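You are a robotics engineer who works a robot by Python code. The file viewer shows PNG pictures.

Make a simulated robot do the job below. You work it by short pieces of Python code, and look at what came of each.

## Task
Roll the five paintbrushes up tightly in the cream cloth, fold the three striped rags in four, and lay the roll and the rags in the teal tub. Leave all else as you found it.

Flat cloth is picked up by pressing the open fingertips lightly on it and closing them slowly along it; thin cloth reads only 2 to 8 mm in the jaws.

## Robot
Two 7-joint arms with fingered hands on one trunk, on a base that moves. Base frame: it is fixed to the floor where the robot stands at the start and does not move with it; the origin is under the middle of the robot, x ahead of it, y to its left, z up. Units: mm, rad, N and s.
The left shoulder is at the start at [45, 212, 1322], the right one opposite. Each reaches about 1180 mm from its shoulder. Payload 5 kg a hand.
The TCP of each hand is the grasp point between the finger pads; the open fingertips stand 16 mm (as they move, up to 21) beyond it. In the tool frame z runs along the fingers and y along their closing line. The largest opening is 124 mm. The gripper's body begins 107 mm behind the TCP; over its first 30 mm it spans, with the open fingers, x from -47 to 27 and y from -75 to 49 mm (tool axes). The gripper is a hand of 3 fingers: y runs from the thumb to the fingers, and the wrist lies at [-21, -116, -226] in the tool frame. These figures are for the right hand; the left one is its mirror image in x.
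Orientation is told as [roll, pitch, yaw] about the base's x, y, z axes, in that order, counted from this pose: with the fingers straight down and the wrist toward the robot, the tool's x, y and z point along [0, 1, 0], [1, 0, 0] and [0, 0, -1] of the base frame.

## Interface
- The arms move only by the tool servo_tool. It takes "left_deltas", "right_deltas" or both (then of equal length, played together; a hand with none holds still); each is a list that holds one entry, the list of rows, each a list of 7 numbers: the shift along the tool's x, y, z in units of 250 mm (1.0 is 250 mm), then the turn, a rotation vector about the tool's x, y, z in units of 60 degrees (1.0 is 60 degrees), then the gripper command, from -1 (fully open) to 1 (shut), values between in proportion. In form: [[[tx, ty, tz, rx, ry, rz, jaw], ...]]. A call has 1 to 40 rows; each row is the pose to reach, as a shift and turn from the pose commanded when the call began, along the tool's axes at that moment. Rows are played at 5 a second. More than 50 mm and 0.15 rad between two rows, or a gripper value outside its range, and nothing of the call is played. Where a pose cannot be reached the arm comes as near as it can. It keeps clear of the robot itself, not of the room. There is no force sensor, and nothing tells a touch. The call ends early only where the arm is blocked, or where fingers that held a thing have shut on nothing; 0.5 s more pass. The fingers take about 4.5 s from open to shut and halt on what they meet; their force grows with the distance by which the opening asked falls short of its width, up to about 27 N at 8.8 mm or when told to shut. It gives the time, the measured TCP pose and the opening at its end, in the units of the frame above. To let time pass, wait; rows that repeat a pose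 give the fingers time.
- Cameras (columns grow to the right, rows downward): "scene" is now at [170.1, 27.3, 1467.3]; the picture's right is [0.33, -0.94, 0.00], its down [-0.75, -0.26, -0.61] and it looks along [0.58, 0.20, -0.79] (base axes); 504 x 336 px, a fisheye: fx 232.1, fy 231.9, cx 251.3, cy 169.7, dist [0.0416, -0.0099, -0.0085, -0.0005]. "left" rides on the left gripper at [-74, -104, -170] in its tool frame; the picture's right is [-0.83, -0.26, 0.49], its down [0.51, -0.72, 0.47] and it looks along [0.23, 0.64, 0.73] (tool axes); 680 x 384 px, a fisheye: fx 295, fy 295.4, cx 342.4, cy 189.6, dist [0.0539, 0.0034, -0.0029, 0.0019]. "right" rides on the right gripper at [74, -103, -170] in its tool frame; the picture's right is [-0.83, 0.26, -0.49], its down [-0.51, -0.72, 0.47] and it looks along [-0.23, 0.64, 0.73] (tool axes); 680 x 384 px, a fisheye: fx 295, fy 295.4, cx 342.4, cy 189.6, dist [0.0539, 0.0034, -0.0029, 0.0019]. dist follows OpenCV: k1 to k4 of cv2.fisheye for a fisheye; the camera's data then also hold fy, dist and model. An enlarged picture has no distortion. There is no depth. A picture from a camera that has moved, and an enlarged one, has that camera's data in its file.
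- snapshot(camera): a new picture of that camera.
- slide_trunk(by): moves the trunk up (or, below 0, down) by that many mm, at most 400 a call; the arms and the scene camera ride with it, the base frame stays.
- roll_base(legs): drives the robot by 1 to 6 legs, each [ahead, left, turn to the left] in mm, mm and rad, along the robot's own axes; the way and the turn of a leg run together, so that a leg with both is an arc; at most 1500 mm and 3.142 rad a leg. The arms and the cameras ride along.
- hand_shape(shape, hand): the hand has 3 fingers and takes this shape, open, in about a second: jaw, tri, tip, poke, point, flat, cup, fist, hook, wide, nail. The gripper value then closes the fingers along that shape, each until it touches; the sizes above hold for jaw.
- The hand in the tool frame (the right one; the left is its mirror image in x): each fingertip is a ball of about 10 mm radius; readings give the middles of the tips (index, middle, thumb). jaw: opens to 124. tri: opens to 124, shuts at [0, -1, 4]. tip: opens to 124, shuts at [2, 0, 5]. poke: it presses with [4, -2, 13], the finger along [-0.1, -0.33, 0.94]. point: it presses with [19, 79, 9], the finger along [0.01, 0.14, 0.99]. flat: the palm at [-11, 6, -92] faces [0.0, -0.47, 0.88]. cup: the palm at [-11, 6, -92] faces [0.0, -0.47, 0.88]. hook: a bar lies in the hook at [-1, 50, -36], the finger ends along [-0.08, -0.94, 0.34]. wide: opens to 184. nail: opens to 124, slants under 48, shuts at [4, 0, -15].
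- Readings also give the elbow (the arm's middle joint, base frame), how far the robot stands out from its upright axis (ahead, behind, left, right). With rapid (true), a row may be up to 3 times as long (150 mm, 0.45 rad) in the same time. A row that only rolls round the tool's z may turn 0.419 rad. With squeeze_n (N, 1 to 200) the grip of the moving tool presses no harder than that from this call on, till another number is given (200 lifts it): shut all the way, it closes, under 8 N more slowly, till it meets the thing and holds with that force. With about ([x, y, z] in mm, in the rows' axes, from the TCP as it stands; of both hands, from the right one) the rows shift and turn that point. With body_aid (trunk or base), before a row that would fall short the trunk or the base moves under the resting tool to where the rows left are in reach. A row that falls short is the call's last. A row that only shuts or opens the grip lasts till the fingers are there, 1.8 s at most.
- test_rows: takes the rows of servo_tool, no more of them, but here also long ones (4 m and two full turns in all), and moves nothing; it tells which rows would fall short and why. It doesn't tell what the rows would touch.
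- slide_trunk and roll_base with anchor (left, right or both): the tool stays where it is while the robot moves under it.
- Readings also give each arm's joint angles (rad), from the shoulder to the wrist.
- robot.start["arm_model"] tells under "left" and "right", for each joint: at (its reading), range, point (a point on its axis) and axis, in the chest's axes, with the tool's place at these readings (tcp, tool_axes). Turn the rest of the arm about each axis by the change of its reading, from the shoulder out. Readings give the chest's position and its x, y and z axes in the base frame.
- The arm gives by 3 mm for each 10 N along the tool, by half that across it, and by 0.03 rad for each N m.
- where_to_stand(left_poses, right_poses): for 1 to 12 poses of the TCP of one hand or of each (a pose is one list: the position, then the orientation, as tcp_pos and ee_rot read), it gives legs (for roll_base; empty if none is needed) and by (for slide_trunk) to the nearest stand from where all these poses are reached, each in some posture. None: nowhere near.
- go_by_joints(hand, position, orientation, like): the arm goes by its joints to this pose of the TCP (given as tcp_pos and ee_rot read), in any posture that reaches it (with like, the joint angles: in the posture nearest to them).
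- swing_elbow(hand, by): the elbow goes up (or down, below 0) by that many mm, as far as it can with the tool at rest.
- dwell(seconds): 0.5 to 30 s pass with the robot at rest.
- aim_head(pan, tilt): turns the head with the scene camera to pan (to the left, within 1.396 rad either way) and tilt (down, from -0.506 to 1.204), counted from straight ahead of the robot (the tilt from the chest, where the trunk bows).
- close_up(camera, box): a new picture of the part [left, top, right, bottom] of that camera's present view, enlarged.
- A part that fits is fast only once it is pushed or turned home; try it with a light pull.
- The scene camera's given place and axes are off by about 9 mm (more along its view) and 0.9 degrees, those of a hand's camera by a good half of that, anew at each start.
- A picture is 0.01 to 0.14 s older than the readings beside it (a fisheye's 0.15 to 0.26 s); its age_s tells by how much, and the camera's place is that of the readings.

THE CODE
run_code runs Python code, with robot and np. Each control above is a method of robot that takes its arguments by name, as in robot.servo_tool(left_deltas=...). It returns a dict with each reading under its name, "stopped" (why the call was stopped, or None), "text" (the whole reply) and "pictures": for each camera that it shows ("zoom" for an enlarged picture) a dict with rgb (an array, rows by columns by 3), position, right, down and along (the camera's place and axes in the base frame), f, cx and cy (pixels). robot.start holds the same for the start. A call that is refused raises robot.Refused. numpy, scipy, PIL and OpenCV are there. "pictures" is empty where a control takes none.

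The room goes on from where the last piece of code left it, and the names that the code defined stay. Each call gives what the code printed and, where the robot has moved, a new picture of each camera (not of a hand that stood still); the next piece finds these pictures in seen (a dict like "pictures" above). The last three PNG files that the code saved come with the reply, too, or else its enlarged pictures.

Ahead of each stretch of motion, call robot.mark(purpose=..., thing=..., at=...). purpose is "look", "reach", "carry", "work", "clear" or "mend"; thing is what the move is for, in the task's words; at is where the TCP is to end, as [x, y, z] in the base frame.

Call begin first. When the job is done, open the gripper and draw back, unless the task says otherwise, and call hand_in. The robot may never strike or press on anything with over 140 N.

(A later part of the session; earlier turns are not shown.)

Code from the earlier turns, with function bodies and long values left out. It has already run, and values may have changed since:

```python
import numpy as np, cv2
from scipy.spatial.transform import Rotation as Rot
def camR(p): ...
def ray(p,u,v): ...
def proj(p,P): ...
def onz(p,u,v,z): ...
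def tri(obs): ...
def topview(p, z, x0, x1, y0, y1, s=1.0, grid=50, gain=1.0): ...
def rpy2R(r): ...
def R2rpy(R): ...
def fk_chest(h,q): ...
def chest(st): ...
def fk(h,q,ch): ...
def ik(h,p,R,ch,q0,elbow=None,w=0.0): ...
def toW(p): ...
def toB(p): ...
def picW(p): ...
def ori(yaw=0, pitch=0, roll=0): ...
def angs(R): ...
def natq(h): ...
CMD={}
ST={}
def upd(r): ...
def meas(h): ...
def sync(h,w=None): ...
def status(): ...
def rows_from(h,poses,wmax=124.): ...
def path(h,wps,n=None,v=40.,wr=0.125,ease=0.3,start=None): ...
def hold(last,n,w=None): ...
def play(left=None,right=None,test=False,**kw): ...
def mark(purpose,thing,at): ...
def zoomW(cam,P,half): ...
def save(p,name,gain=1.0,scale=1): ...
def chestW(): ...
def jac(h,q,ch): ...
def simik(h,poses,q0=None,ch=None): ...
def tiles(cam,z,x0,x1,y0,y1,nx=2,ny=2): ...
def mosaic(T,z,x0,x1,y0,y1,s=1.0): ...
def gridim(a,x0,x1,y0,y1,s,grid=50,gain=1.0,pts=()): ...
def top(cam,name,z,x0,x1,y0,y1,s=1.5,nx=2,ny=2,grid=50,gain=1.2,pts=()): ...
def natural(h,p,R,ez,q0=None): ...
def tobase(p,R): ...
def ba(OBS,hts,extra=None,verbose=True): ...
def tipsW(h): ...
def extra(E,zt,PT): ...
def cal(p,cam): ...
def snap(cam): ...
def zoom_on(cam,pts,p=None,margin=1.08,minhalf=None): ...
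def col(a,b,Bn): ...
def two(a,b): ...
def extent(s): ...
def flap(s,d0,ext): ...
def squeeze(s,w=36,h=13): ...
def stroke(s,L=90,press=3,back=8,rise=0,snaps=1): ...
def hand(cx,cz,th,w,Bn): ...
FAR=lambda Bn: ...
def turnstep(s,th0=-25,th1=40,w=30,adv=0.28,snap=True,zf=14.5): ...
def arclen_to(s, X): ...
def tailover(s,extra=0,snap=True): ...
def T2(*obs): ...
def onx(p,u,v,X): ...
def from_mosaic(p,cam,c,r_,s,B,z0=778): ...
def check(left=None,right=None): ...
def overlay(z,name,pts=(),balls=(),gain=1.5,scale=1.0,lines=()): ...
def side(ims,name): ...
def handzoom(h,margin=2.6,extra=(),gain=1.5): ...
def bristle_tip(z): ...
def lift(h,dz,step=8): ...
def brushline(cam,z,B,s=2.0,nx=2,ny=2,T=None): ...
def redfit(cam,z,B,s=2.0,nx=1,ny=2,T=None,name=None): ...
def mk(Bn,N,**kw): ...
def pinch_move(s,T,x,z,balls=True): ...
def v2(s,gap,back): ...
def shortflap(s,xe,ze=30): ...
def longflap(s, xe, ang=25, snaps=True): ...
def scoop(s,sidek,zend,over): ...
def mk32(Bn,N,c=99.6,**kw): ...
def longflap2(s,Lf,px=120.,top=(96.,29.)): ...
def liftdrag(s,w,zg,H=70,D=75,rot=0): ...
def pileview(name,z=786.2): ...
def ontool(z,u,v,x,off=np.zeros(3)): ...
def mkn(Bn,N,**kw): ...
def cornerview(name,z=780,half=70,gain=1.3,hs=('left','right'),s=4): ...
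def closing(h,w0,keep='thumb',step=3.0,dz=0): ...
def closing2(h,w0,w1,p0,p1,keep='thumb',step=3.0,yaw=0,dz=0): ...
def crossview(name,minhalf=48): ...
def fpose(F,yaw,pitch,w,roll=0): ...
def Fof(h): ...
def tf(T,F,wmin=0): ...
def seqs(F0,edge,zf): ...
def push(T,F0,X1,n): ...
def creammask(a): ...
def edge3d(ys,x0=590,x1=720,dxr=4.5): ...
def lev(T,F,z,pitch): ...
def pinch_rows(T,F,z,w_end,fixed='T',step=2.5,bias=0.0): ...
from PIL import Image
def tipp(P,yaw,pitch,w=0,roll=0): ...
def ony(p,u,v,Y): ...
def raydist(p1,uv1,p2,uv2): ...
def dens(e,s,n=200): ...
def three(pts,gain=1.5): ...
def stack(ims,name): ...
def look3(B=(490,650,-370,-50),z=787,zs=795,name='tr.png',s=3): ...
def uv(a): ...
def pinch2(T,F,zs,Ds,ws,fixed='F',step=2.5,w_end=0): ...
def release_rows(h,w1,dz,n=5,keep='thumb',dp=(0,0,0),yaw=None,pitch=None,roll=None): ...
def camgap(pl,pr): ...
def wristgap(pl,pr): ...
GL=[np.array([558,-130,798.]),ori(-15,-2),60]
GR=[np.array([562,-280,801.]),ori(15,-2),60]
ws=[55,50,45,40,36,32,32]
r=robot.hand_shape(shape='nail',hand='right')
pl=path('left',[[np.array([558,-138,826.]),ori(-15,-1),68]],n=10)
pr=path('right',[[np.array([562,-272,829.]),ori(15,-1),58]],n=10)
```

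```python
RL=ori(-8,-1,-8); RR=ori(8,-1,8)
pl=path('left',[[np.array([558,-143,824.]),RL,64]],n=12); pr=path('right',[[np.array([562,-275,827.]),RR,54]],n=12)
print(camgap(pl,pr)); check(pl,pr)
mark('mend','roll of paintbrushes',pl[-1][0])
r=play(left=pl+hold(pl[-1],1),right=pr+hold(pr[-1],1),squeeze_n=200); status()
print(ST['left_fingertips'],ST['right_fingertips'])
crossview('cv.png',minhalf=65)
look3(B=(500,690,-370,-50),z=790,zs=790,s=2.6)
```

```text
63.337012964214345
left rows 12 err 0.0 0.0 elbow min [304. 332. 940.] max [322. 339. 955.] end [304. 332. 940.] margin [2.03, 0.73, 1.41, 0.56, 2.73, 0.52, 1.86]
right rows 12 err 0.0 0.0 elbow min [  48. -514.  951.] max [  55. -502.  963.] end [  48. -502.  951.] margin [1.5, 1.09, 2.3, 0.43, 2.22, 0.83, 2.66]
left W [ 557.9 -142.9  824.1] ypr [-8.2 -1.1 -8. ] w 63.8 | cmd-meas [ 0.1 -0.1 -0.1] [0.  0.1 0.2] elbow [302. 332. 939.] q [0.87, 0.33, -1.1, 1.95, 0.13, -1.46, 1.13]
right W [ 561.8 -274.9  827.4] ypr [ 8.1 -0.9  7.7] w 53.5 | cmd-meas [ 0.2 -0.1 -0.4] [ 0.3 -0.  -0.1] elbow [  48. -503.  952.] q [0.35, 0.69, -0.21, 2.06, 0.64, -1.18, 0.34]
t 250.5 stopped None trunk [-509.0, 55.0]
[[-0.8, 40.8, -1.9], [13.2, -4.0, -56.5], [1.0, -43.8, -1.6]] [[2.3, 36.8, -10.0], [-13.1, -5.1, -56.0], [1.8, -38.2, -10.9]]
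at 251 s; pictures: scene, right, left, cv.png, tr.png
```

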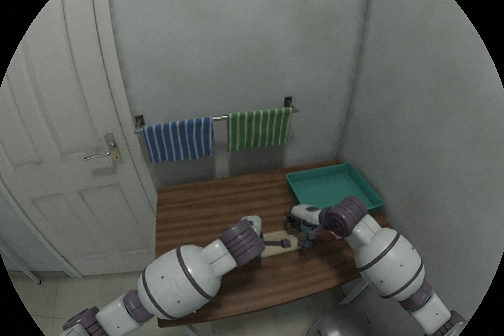

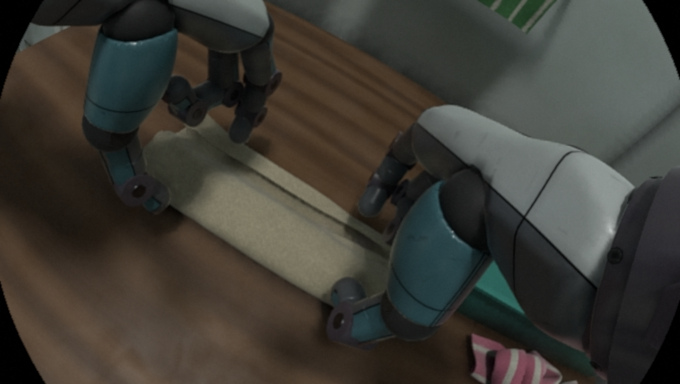

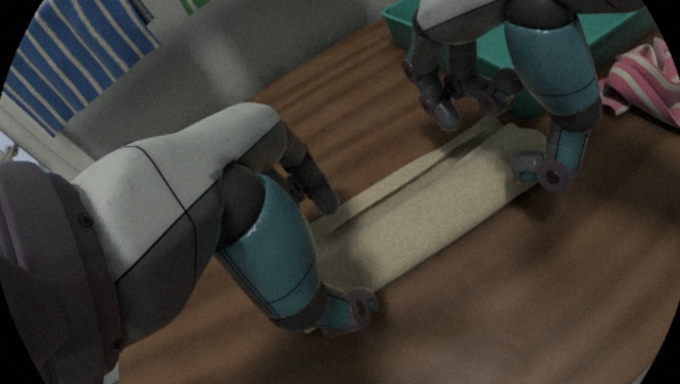

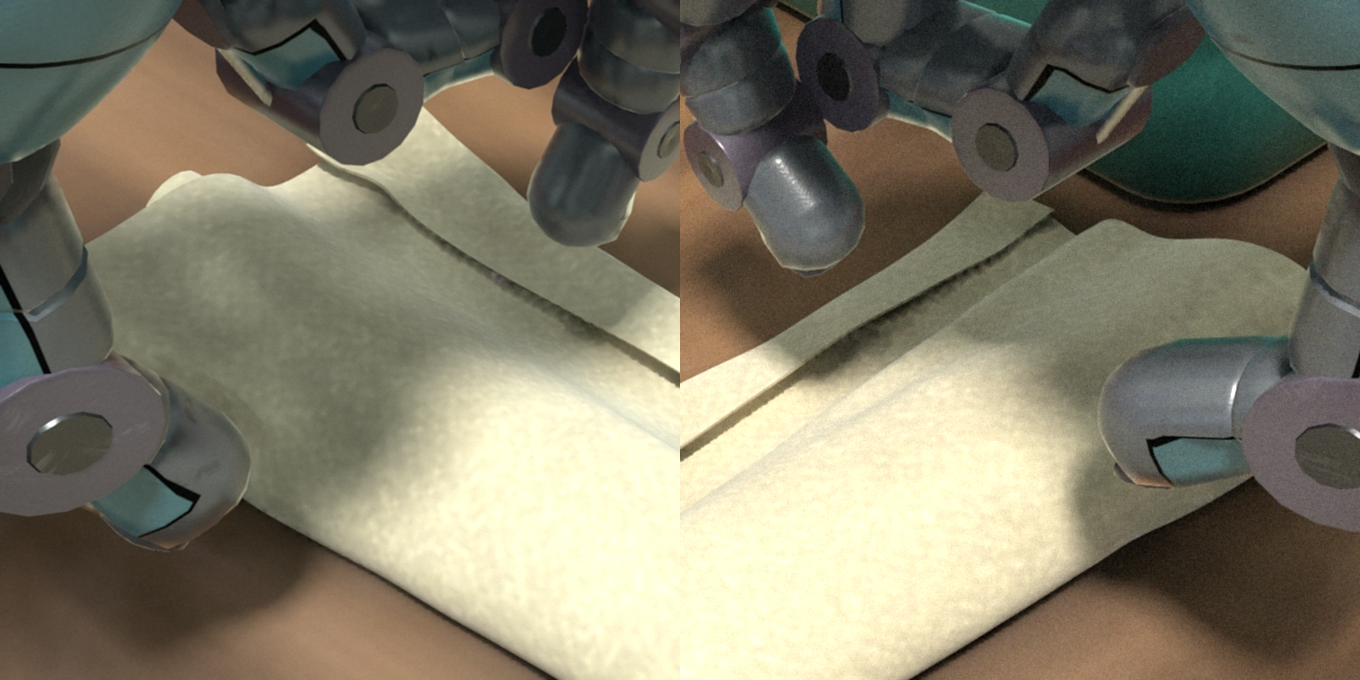

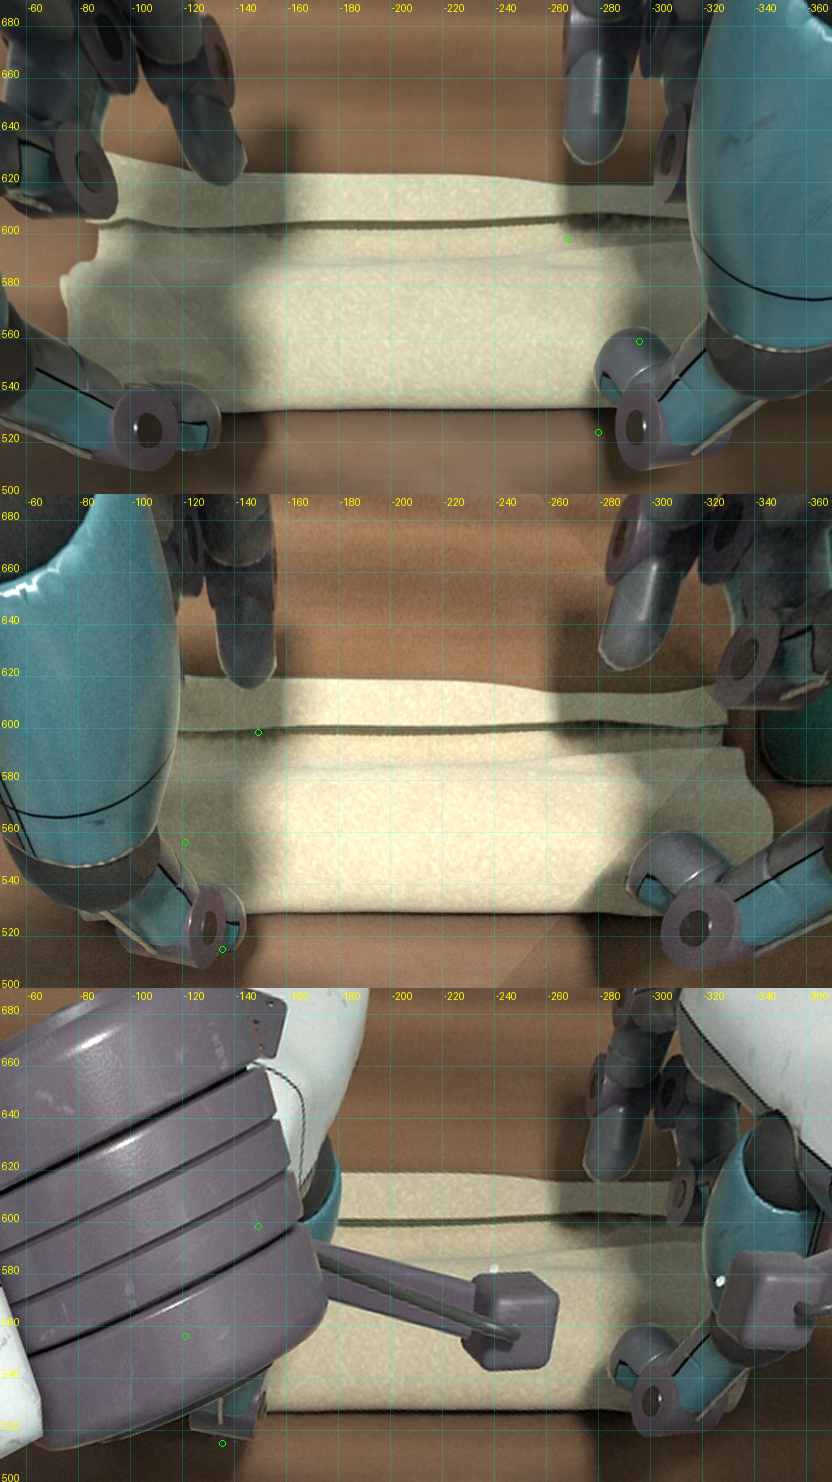

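```python
def nz(w): return float(np.interp(w,[48,57,64],[776.2,784.6,790.5]))
PLc=np.array([556.5,-143]); PRc=np.array([561.5,-275])
pl=path('left',[[np.array([*PLc,805.]),RL,58],[np.array([*PLc,nz(58)]),RL,58]],n=8); pr=path('right',[[np.array([*PRc,807.]),RR,58],[np.array([*PRc,nz(58)+2.2]),RR,58]],n=8)
for w,wz in [(54,56),(50,52),(46,48),(42,48),(38,48),(34,48),(30,48),(30,48),(30,48)]:
    pl.append([np.array([*PLc,nz(wz)]),RL,w]); pr.append([np.array([*PRc,nz(wz)+2.2]),RR,w])
mark('mend','roll of paintbrushes',pl[-1][0])
r=play(left=pl,right=pr,squeeze_n=8); status()
print(ST['left_fingertips'],ST['right_fingertips'])
print(tipsW('left').round(1),tipsW('right').round(1))
crossview('cv.png',minhalf=65)
look3(B=(500,690,-370,-50),z=790,zs=790,s=2.6)
```

```text
left W [ 556.3 -143.2  778.4] ypr [-8.2 -1.2 -8.1] w 50.2 | cmd-meas [ 0.2  0.2 -2.2] [0.2 0.2 0.2] elbow [286. 334. 929.] q [0.84, 0.33, -1.12, 1.88, 0.08, -1.37, 1.15]
right W [ 561.1 -274.8  780.4] ypr [ 8.1 -1.1  7.6] w 50.5 | cmd-meas [ 0.4 -0.2 -2. ] [ 0.4  0.1 -0.1] elbow [  37. -491.  942.] q [0.31, 0.67, -0.24, 2.0, 0.6, -1.09, 0.3]
t 254.6 stopped None trunk [-509.0, 55.0]
[[-3.2, 32.4, -13.0], [12.5, -3.3, -71.0], [-2.5, -33.3, -14.1]] [[3.4, 32.2, -11.6], [-12.1, -2.6, -71.2], [3.1, -33.6, -13.7]]
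[[ 587.9 -149.1  792.4]
 [ 554.8 -120.3  846.8]
 [ 523.  -138.9  792. ]] [[ 592.5 -268.5  793. ]
 [ 560.2 -296.5  849.3]
 [ 527.4 -278.3  793.7]]
at 257 s; pictures: scene, right, left, cv.png, tr.png
```

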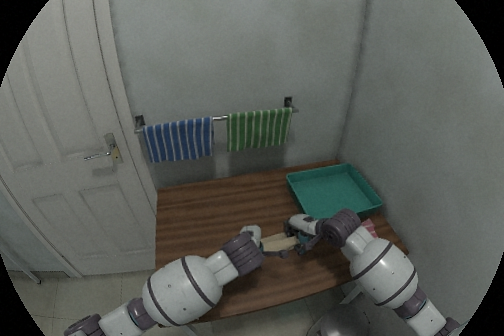

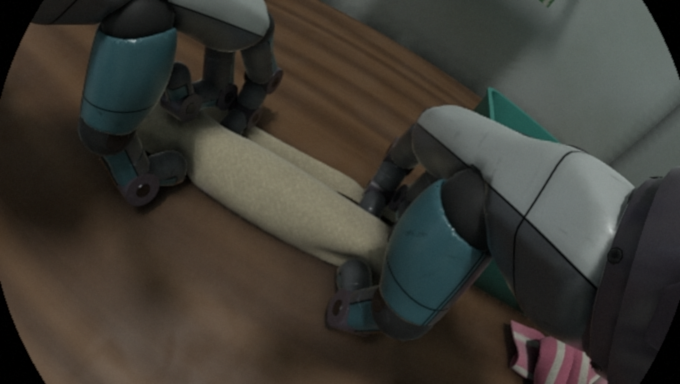

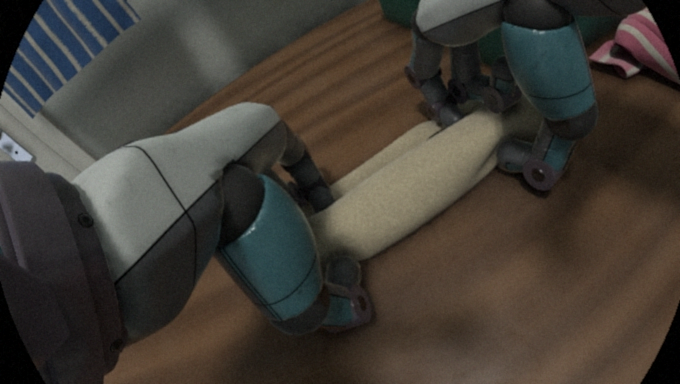

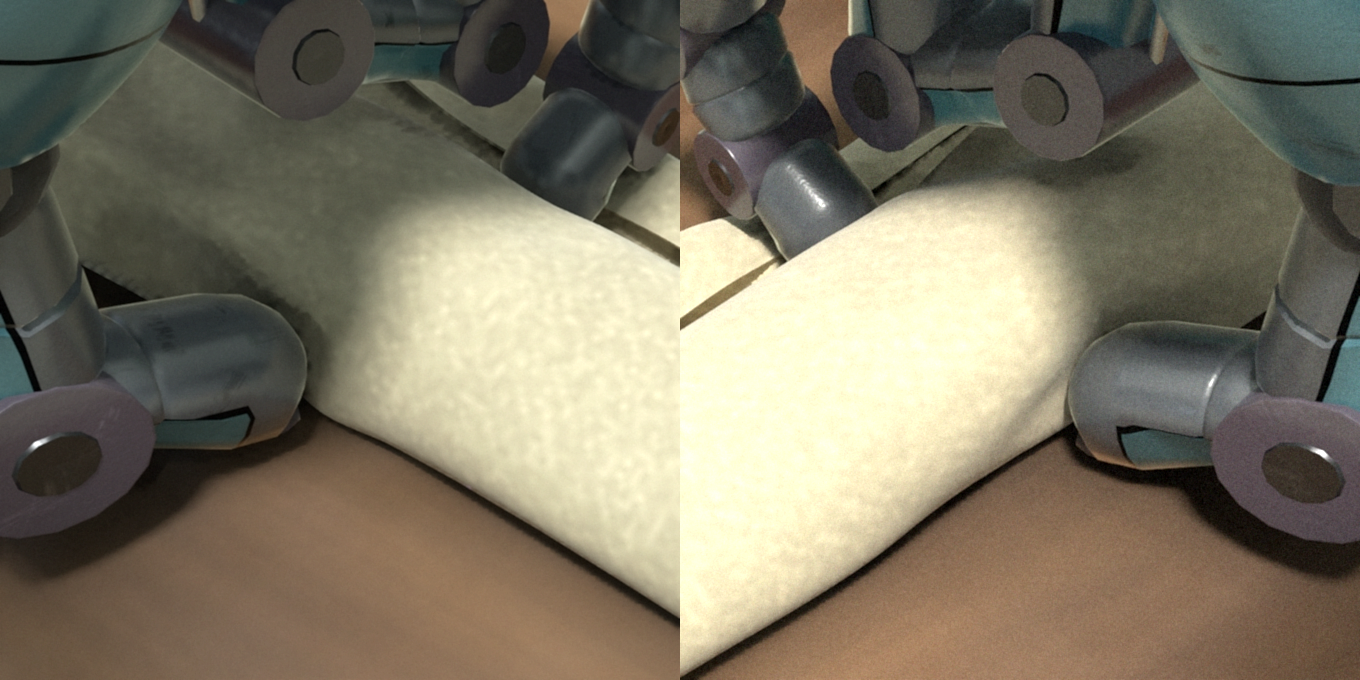

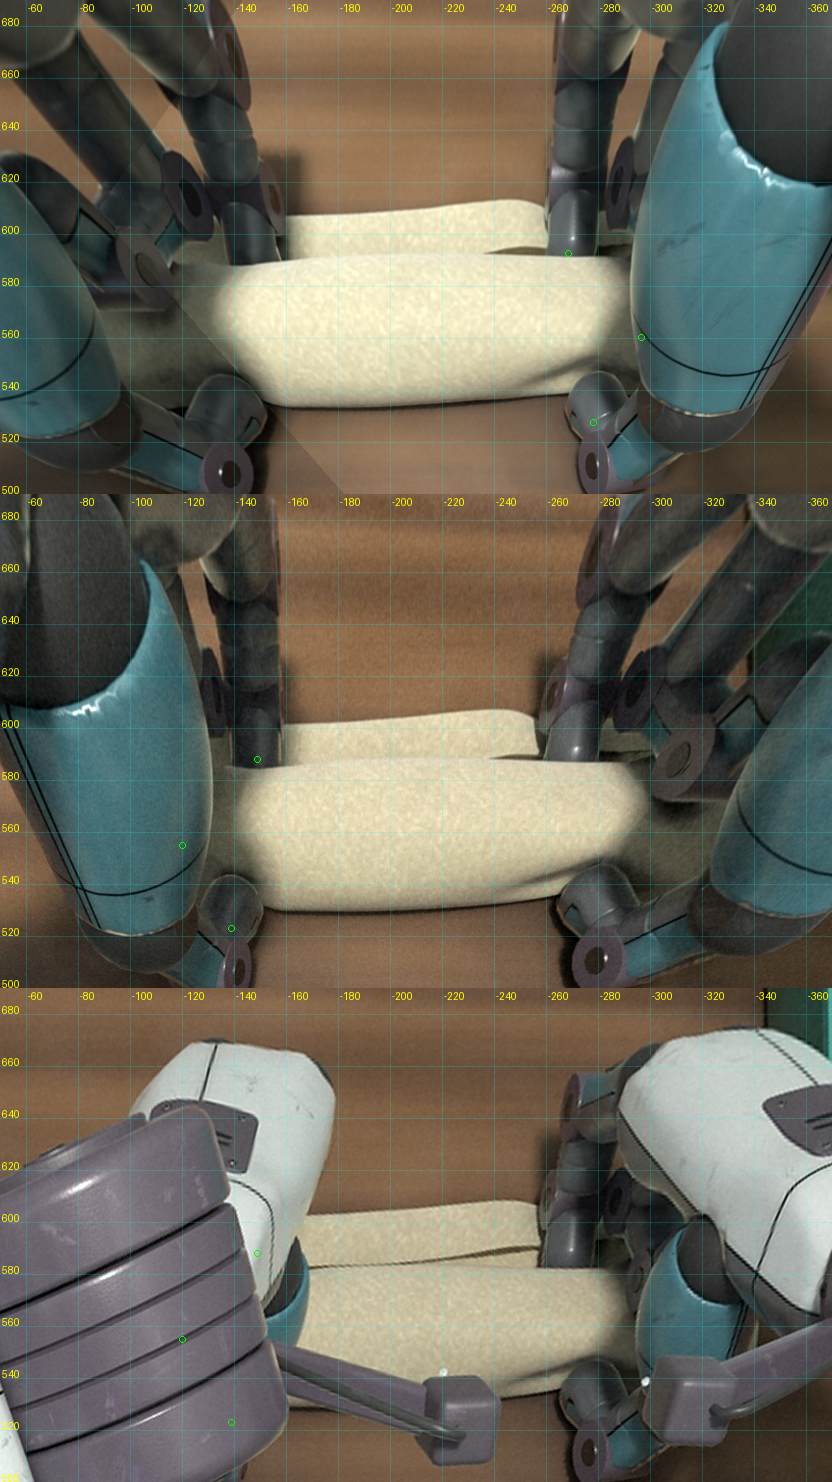

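```python
pL=CMD['left'][0].copy(); pR=CMD['right'][0].copy()
ds=(0,1.5,3,4.5,6,8,10,12,14,16,18)
pl=[[pL+[0,0,d],RL,0] for d in ds]; pr=[[pR+[0,0,d],RR,0] for d in ds]
mark('work','roll of paintbrushes, end turned under',pr[-1][0])
r=play(left=pl,right=pr,squeeze_n=10); status()
print(ST['left_fingertips'],ST['right_fingertips'])
print(tipsW('left').round(1),tipsW('right').round(1))
crossview('cv.png',minhalf=65)
look3(B=(500,690,-370,-50),z=805,zs=805,s=2.6)
```

```text
left W [ 557.1 -142.9  794. ] ypr [-8.2 -1.1 -8. ] w 19.1 | cmd-meas [-0.6 -0.1  0.2] [0.  0.1 0.2] elbow [291. 334. 931.] q [0.84, 0.33, -1.11, 1.9, 0.1, -1.4, 1.14]
right W [ 562.  -275.3  797.2] ypr [ 8.1 -0.9  7.7] w 19.6 | cmd-meas [-0.5  0.3 -0.8] [ 0.3 -0.  -0.1] elbow [  41. -496.  946.] q [0.33, 0.68, -0.23, 2.02, 0.61, -1.12, 0.32]
t 259.6 stopped None trunk [-509.0, 55.0]
[[-5.2, 18.9, -13.5], [12.8, -3.2, -67.0], [-3.0, -19.4, -17.0]] [[5.8, 19.0, -14.8], [-13.1, -4.6, -66.6], [2.8, -20.5, -17.2]]
[[ 575.1 -148.8  808.5]
 [ 555.9 -120.5  858.5]
 [ 537.5 -140.7  810.9]] [[ 580.  -269.   812.9]
 [ 559.5 -297.8  861.3]
 [ 541.3 -277.8  814.3]]
at 260 s; pictures: scene, right, left, cv.png, tr.png
```

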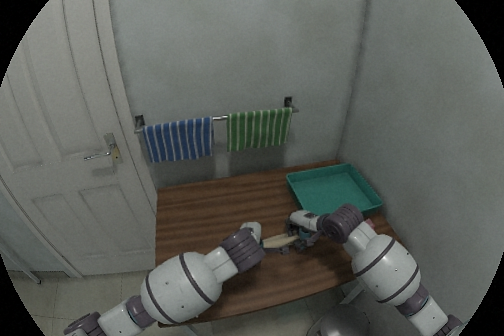

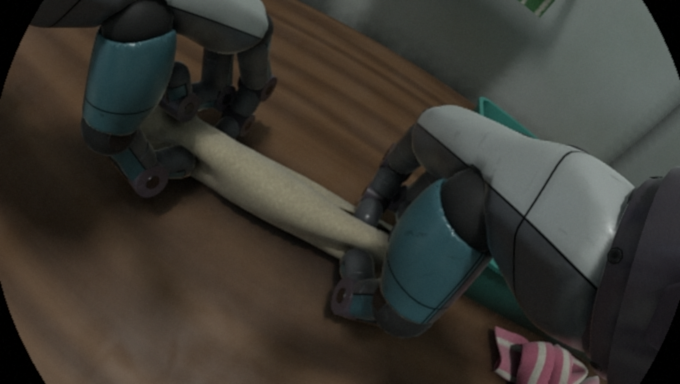

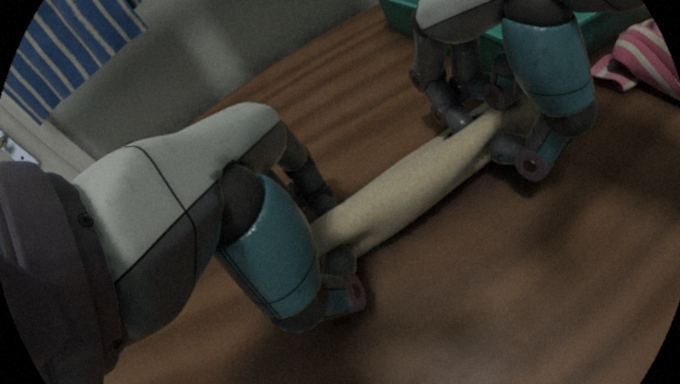

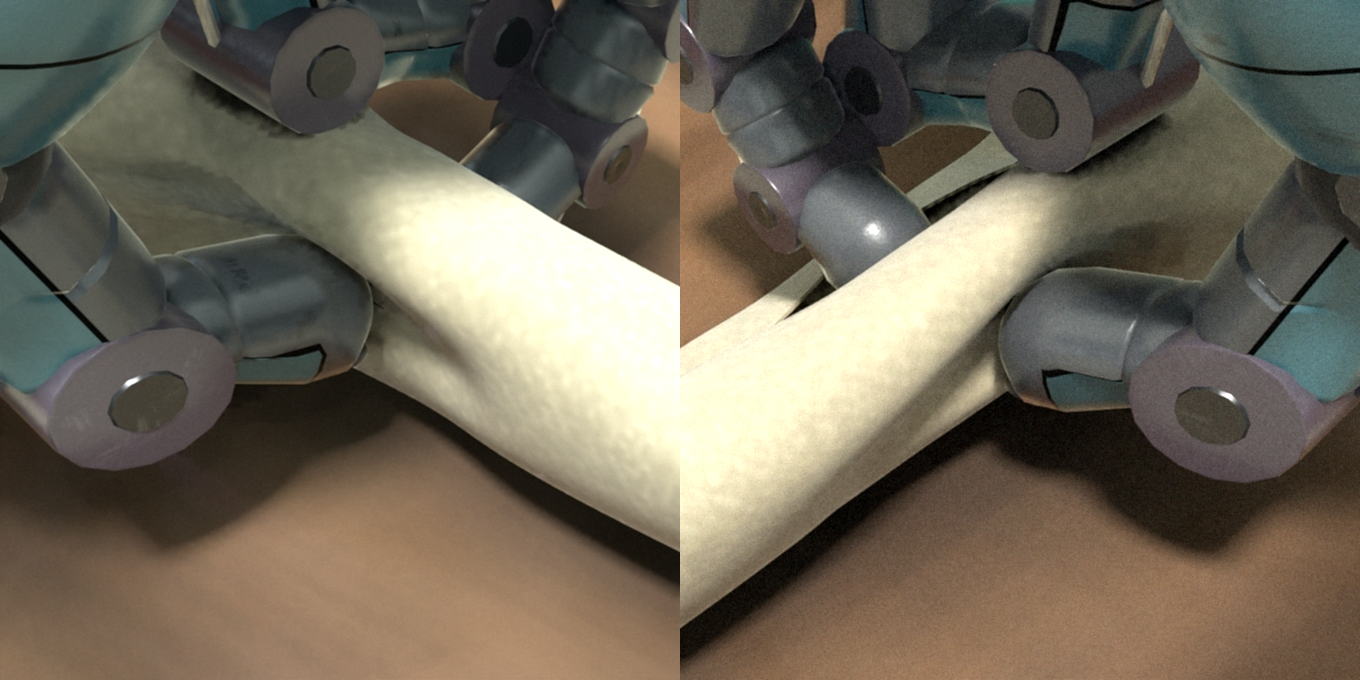

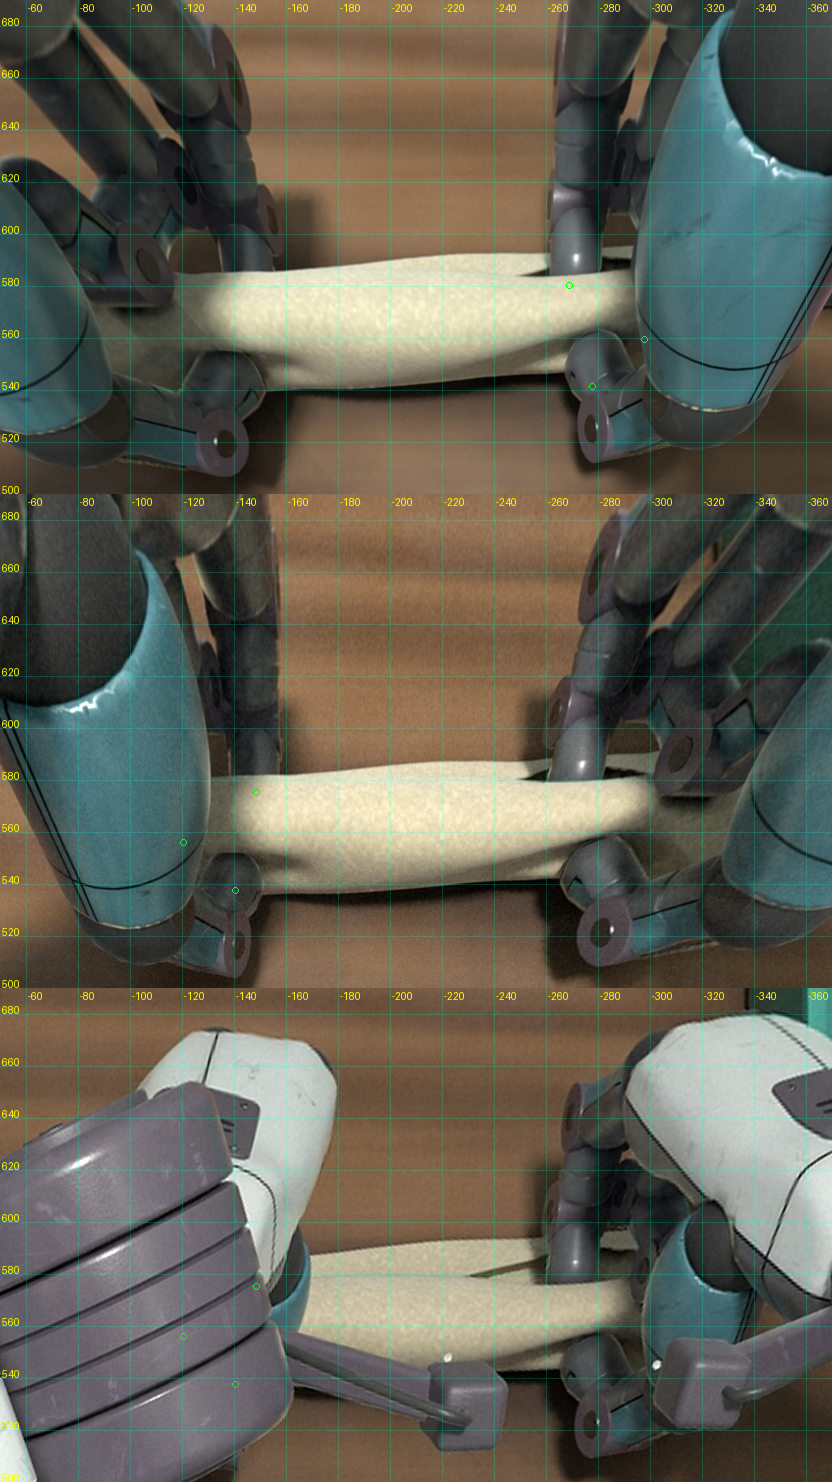

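```python
def nailp(P,yaw,pitch,roll,w=0):
    R=ori(yaw,pitch,roll); return [np.asarray(P,float)-R@np.array([0,0,-15.5]),R,w]
pl=path('left',[nailp((559,-142,835),-8,3,-8),nailp((580,-135,862),-8,12,-8),nailp((615,-125,868),-8,20,-8)],n=12)
pr=path('right',[nailp((564,-274,838),8,3,8),nailp((585,-267,865),8,12,8),nailp((620,-257,871),8,20,8)],n=12)
print(tipsW('left')[[0,2]].mean(0),tipsW('right')[[0,2]].mean(0),camgap(pl,pr)); check(pl,pr)
```

```text
[ 556.3 -144.8  809.7] [ 560.7 -273.4  813.6] 41.49049391720162
left rows 12 err 0.1 0.0 elbow min [293. 293. 933.] max [361. 331. 977.] end [361. 293. 977.] margin [1.95, 0.64, 1.46, 0.6, 2.31, 0.37, 1.87]
right rows 12 err 0.2 0.0 elbow min [  44. -500.  947.] max [ 197. -470.  970.] end [ 197. -470.  970.] margin [1.48, 1.0, 2.18, 0.48, 2.1, 0.39, 2.62]
at 260 s; pictures: none, as the robot has not moved
```

```python
H0={h:[CMD[h][0].copy(),CMD[h][1].copy()] for h in('left','right')}
PIV={h:H0[h][0]+H0[h][1]@np.array([0,0,-16.]) for h in H0}
def Ry(a): return Rot.from_euler('y',a,degrees=True).as_matrix()
print(angs(Ry(20)@ori(0,0)))
def rp(h,d,th,w=0):
    R=Ry(th)@H0[h][1]; return [PIV[h]+np.asarray(d,float)-R@np.array([0,0,-16.]),R,w]
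W=[((3,1,25),4),((24,8,52),13),((60,18,58),22)]
pl=path('left',[rp('left',*k) for k in W],n=12); pr=path('right',[rp('right',*k) for k in W],n=12)
print(camgap(pl,pr)); check(pl,pr)
mark('work','roll of paintbrushes, end turned under',pr[-1][0])
r=play(left=pl,right=pr,squeeze_n=10); status()
zl,zr,zs=three([(590,-60,830),(650,-60,890),(650,-325,890),(590,-325,820)],gain=1.4)
```

```text
[ 0. 20.  0.]
63.70020977173897
left rows 12 err 0.1 0.0 elbow min [293. 301. 933.] max [357. 332. 975.] end [357. 301. 975.] margin [1.96, 0.66, 1.46, 0.6, 2.27, 0.4, 1.87]
right rows 12 err 0.2 0.0 elbow min [  44. -501.  947.] max [ 196. -471.  970.] end [ 196. -471.  970.] margin [1.49, 1.01, 2.2, 0.48, 2.05, 0.4, 2.63]
left W [ 611.3 -124.8  853.2] ypr [ -8.4  20.7 -11.1] w 10.7 | cmd-meas [-0.7 -0.2  0.2] [-0.1  0.1 -0.2] elbow [358. 302. 976.] q [1.01, 0.26, -0.92, 1.71, 0.59, -1.61, 0.98]
right W [ 615.  -257.1  855.2] ypr [ 8.5 21.  11.3] w 7.8 | cmd-meas [0.5 0.1 0.4] [-0.1 -0.2  0.1] elbow [ 196. -471.  971.] q [0.73, 0.61, -0.37, 1.79, 0.82, -1.61, 0.37]
t 263.2 stopped None trunk [-509.0, 55.0]
at 264 s; pictures: scene, right, left, a.png, b.png, c.png
```

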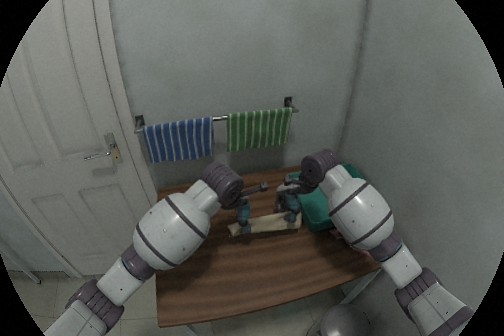

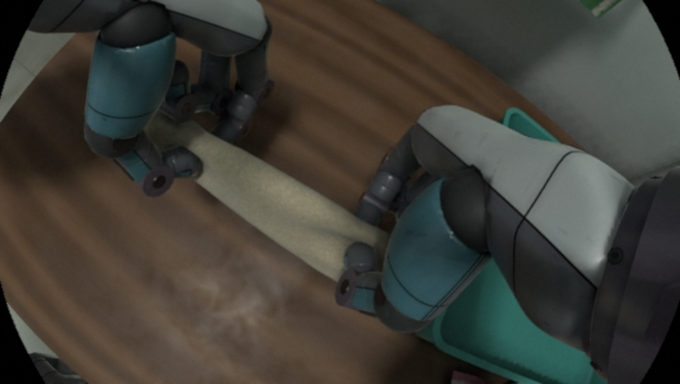

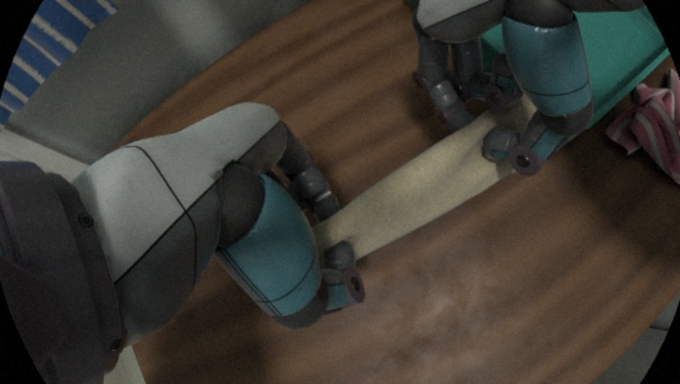

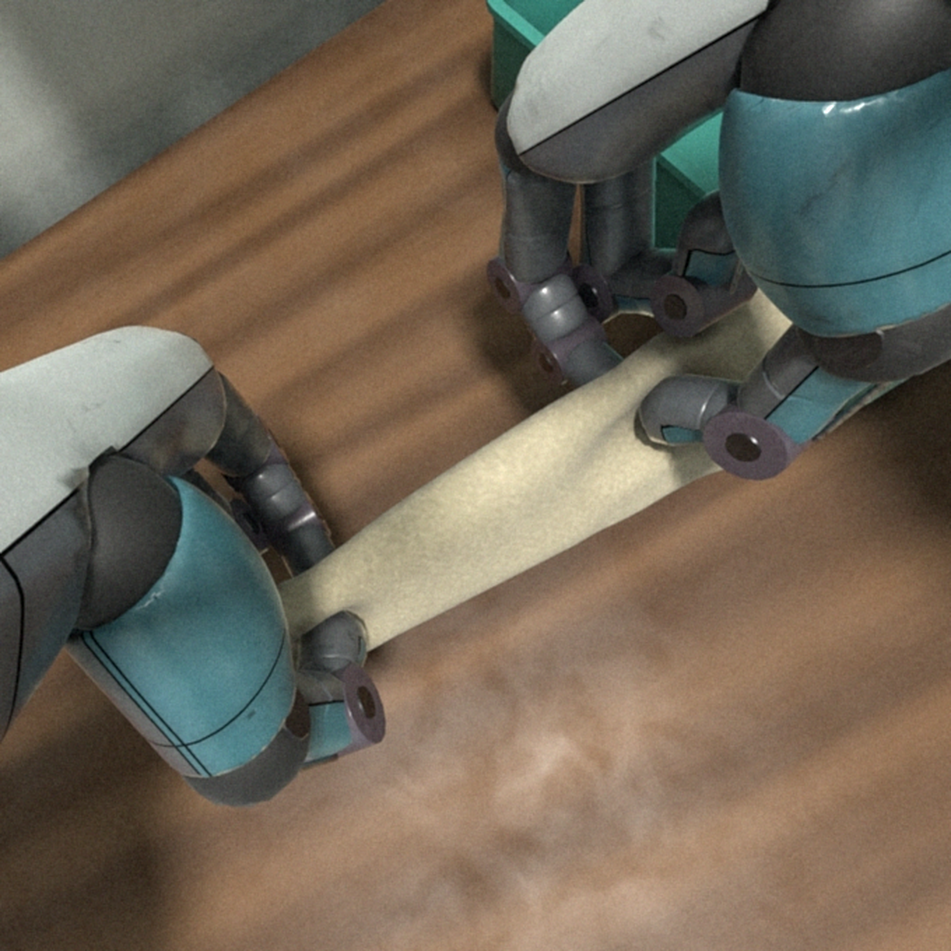

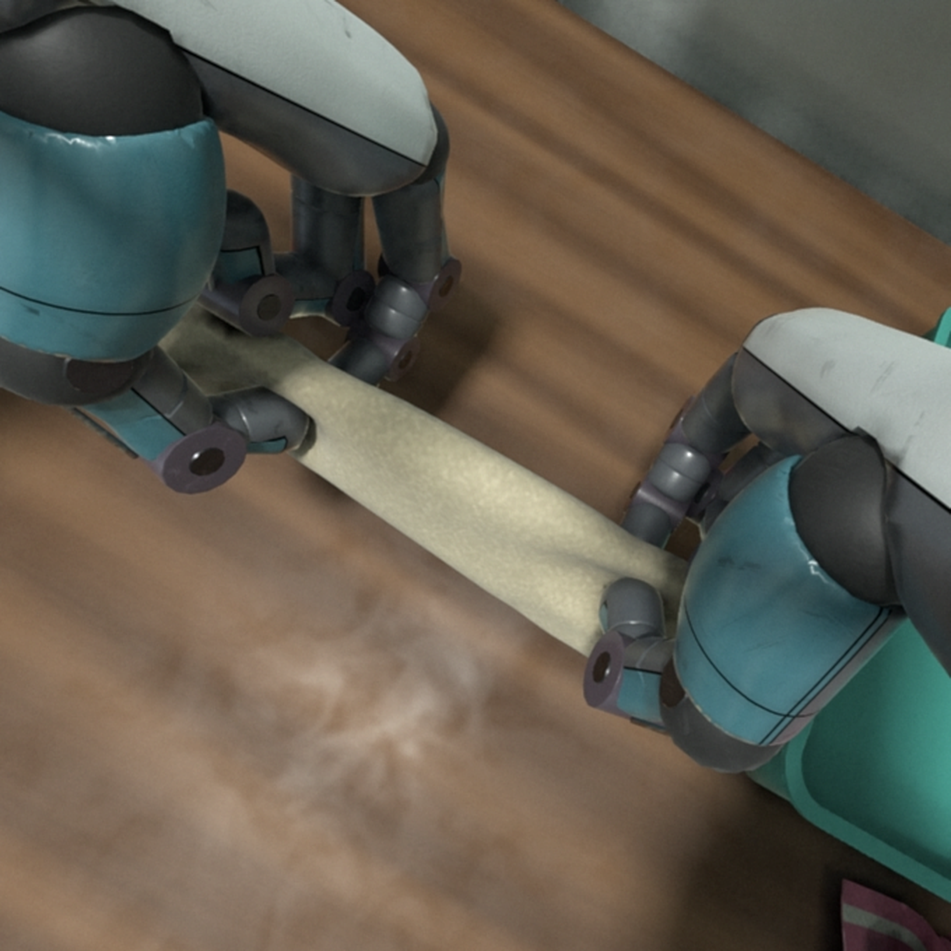

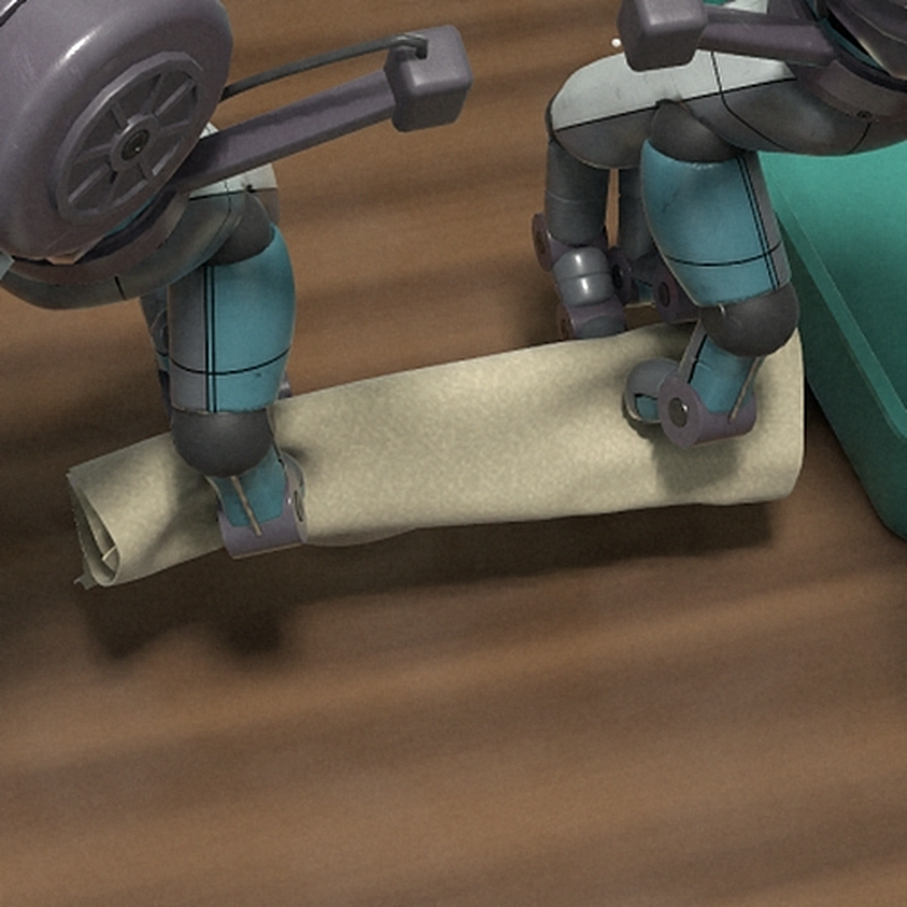

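```python
a=overlay(zoom_on('scene',[(605,-70,852)],minhalf=42),None,gain=1.7,scale=1.8)
b=overlay(zoom_on('scene',[(605,-170,845)],minhalf=60),None,gain=1.7,scale=1.8)
side([a,b],'c.png')
print(tipsW('left').round(1),tipsW('right').round(1))
```

```text
[[ 630.  -130.5  863.1]
 [ 636.  -101.8  917.3]
 [ 603.2 -124.3  873.9]] [[ 633.  -251.7  865.3]
 [ 636.8 -280.   915.4]
 [ 609.4 -258.1  876.5]]
at 268 s; pictures: c.png
```

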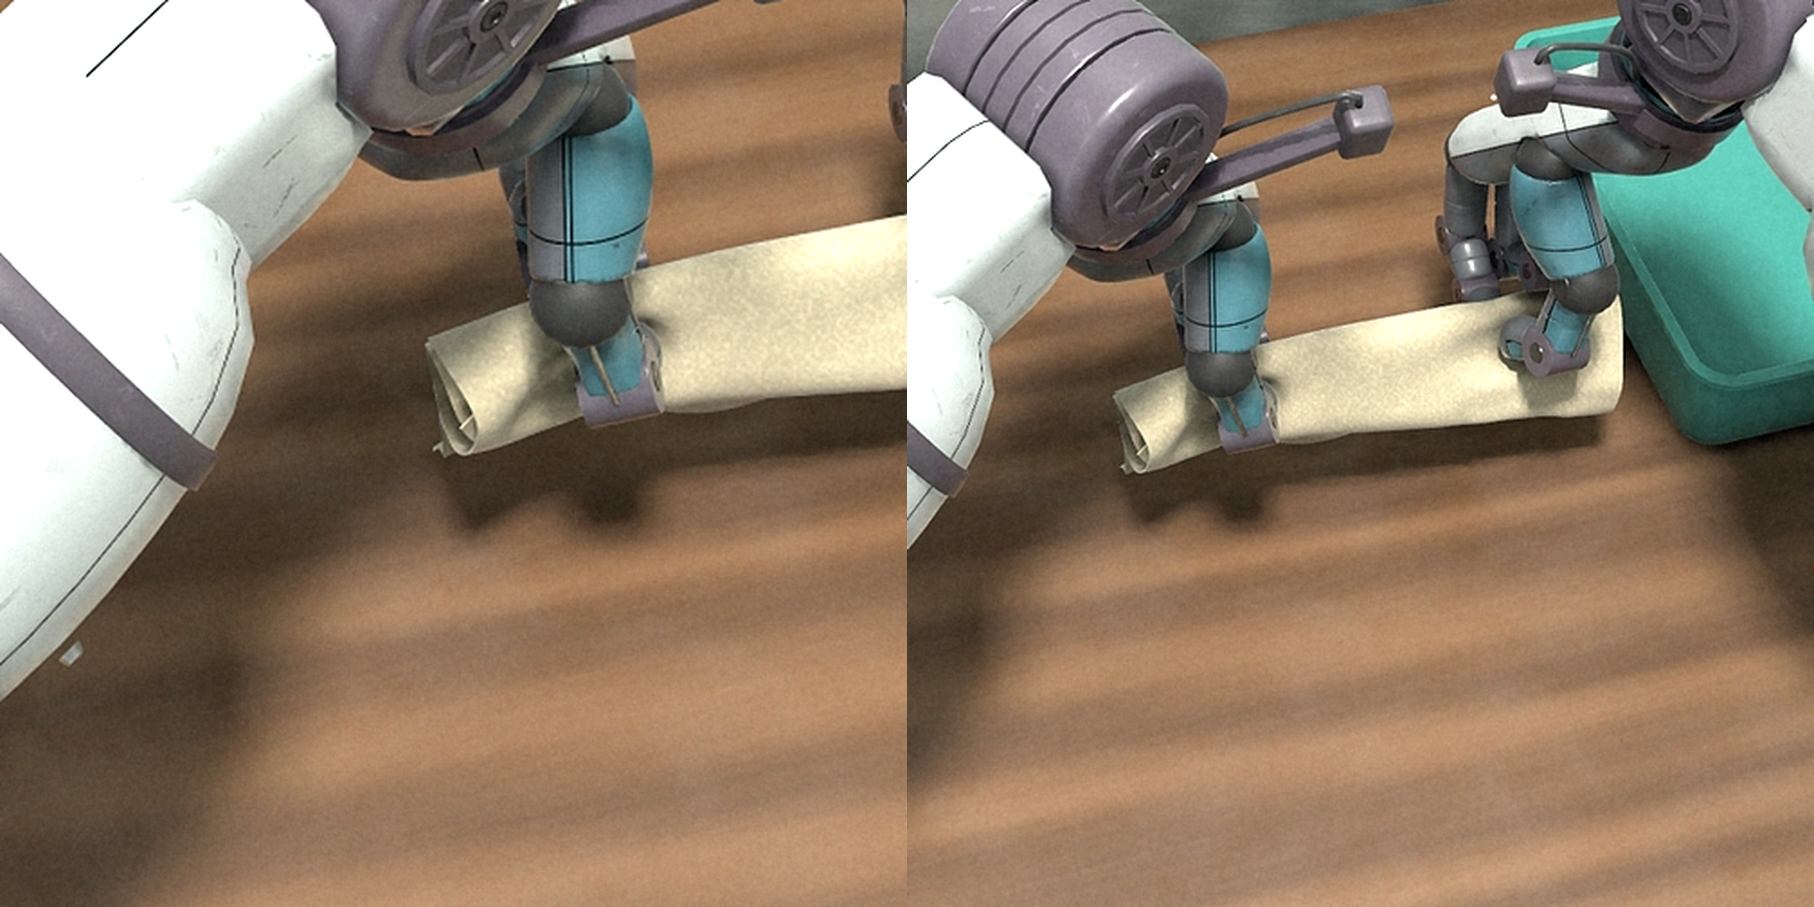

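```python
z=zoom_on('scene',[(605,-70,852)],minhalf=42)
c=proj(z,np.array([605,-66,852.])); im=Image.fromarray(np.clip(z['rgb']*1.7,0,255).astype(np.uint8))
im.crop((int(c[0])-55,int(c[1])-85,int(c[0])+55,int(c[1])+25)).resize((990,990),Image.BICUBIC).save('c.png')
r=robot.snapshot(camera='left'); print({k:r[k] for k in r if 'grip' in k or k=='time'})
```

```text
{}
at 272 s; pictures: c.png
```

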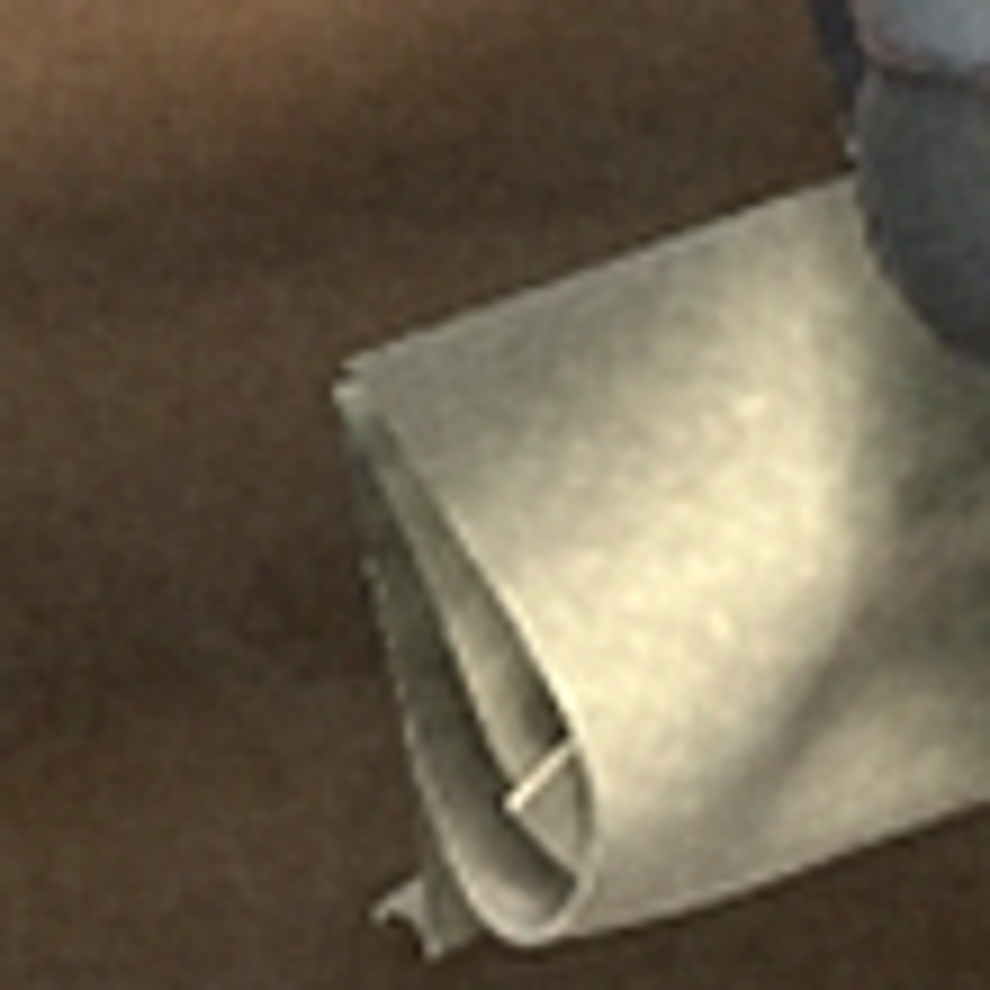

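```python
W=[((80,22,36),20),((120,24,20),17),((185,24,10),14)]
pl=path('left',[rp('left',*k) for k in W],n=14); pr=path('right',[rp('right',*k) for k in W],n=14)
check(pl,pr)
mark('work','roll of paintbrushes, end turned under',pr[-1][0])
r=play(left=pl,right=pr,squeeze_n=10); status()
print(tipsW('left').round(1),tipsW('right').round(1))
zl,zr,zs=three([(700,-55,780),(770,-55,840),(770,-320,840),(700,-320,780)],gain=1.4)
```

```text
left rows 14 err 0.1 0.0 elbow min [356. 275. 974.] max [386. 304. 998.] end [386. 275. 998.] margin [1.88, 0.61, 1.63, 0.81, 2.27, 0.41, 2.03]
right rows 14 err 0.1 0.0 elbow min [ 196. -470.  964.] max [ 262. -420.  974.] end [ 262. -420.  974.] margin [1.88, 0.88, 2.14, 0.73, 2.05, 0.41, 2.64]
left W [ 737.6 -119.1  804.5] ypr [ -8.3  13.  -10.1] w 9.8 | cmd-meas [0.1 0.1 0.2] [ 0.1 -0.2  0.1] elbow [386. 274. 997.] q [1.08, 0.2, -0.92, 1.38, 0.53, -1.33, 0.82]
right W [ 742.  -251.1  806.7] ypr [ 8.2 13.  10. ] w 7.6 | cmd-meas [0.7 0.1 0.2] [ 0.  -0.1  0. ] elbow [ 262. -419.  974.] q [0.87, 0.48, -0.43, 1.45, 0.72, -1.36, 0.21]
t 275.0 stopped None trunk [-509.0, 55.0]
[[ 754.1 -124.1  815.8]
 [ 753.5  -96.   871.3]
 [ 726.8 -118.7  825.3]] [[ 758.3 -245.7  819.2]
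 [ 755.2 -273.9  869.4]
 [ 734.  -253.4  828.2]]
at 276 s; pictures: scene, right, left, a.png, b.png, c.png
```

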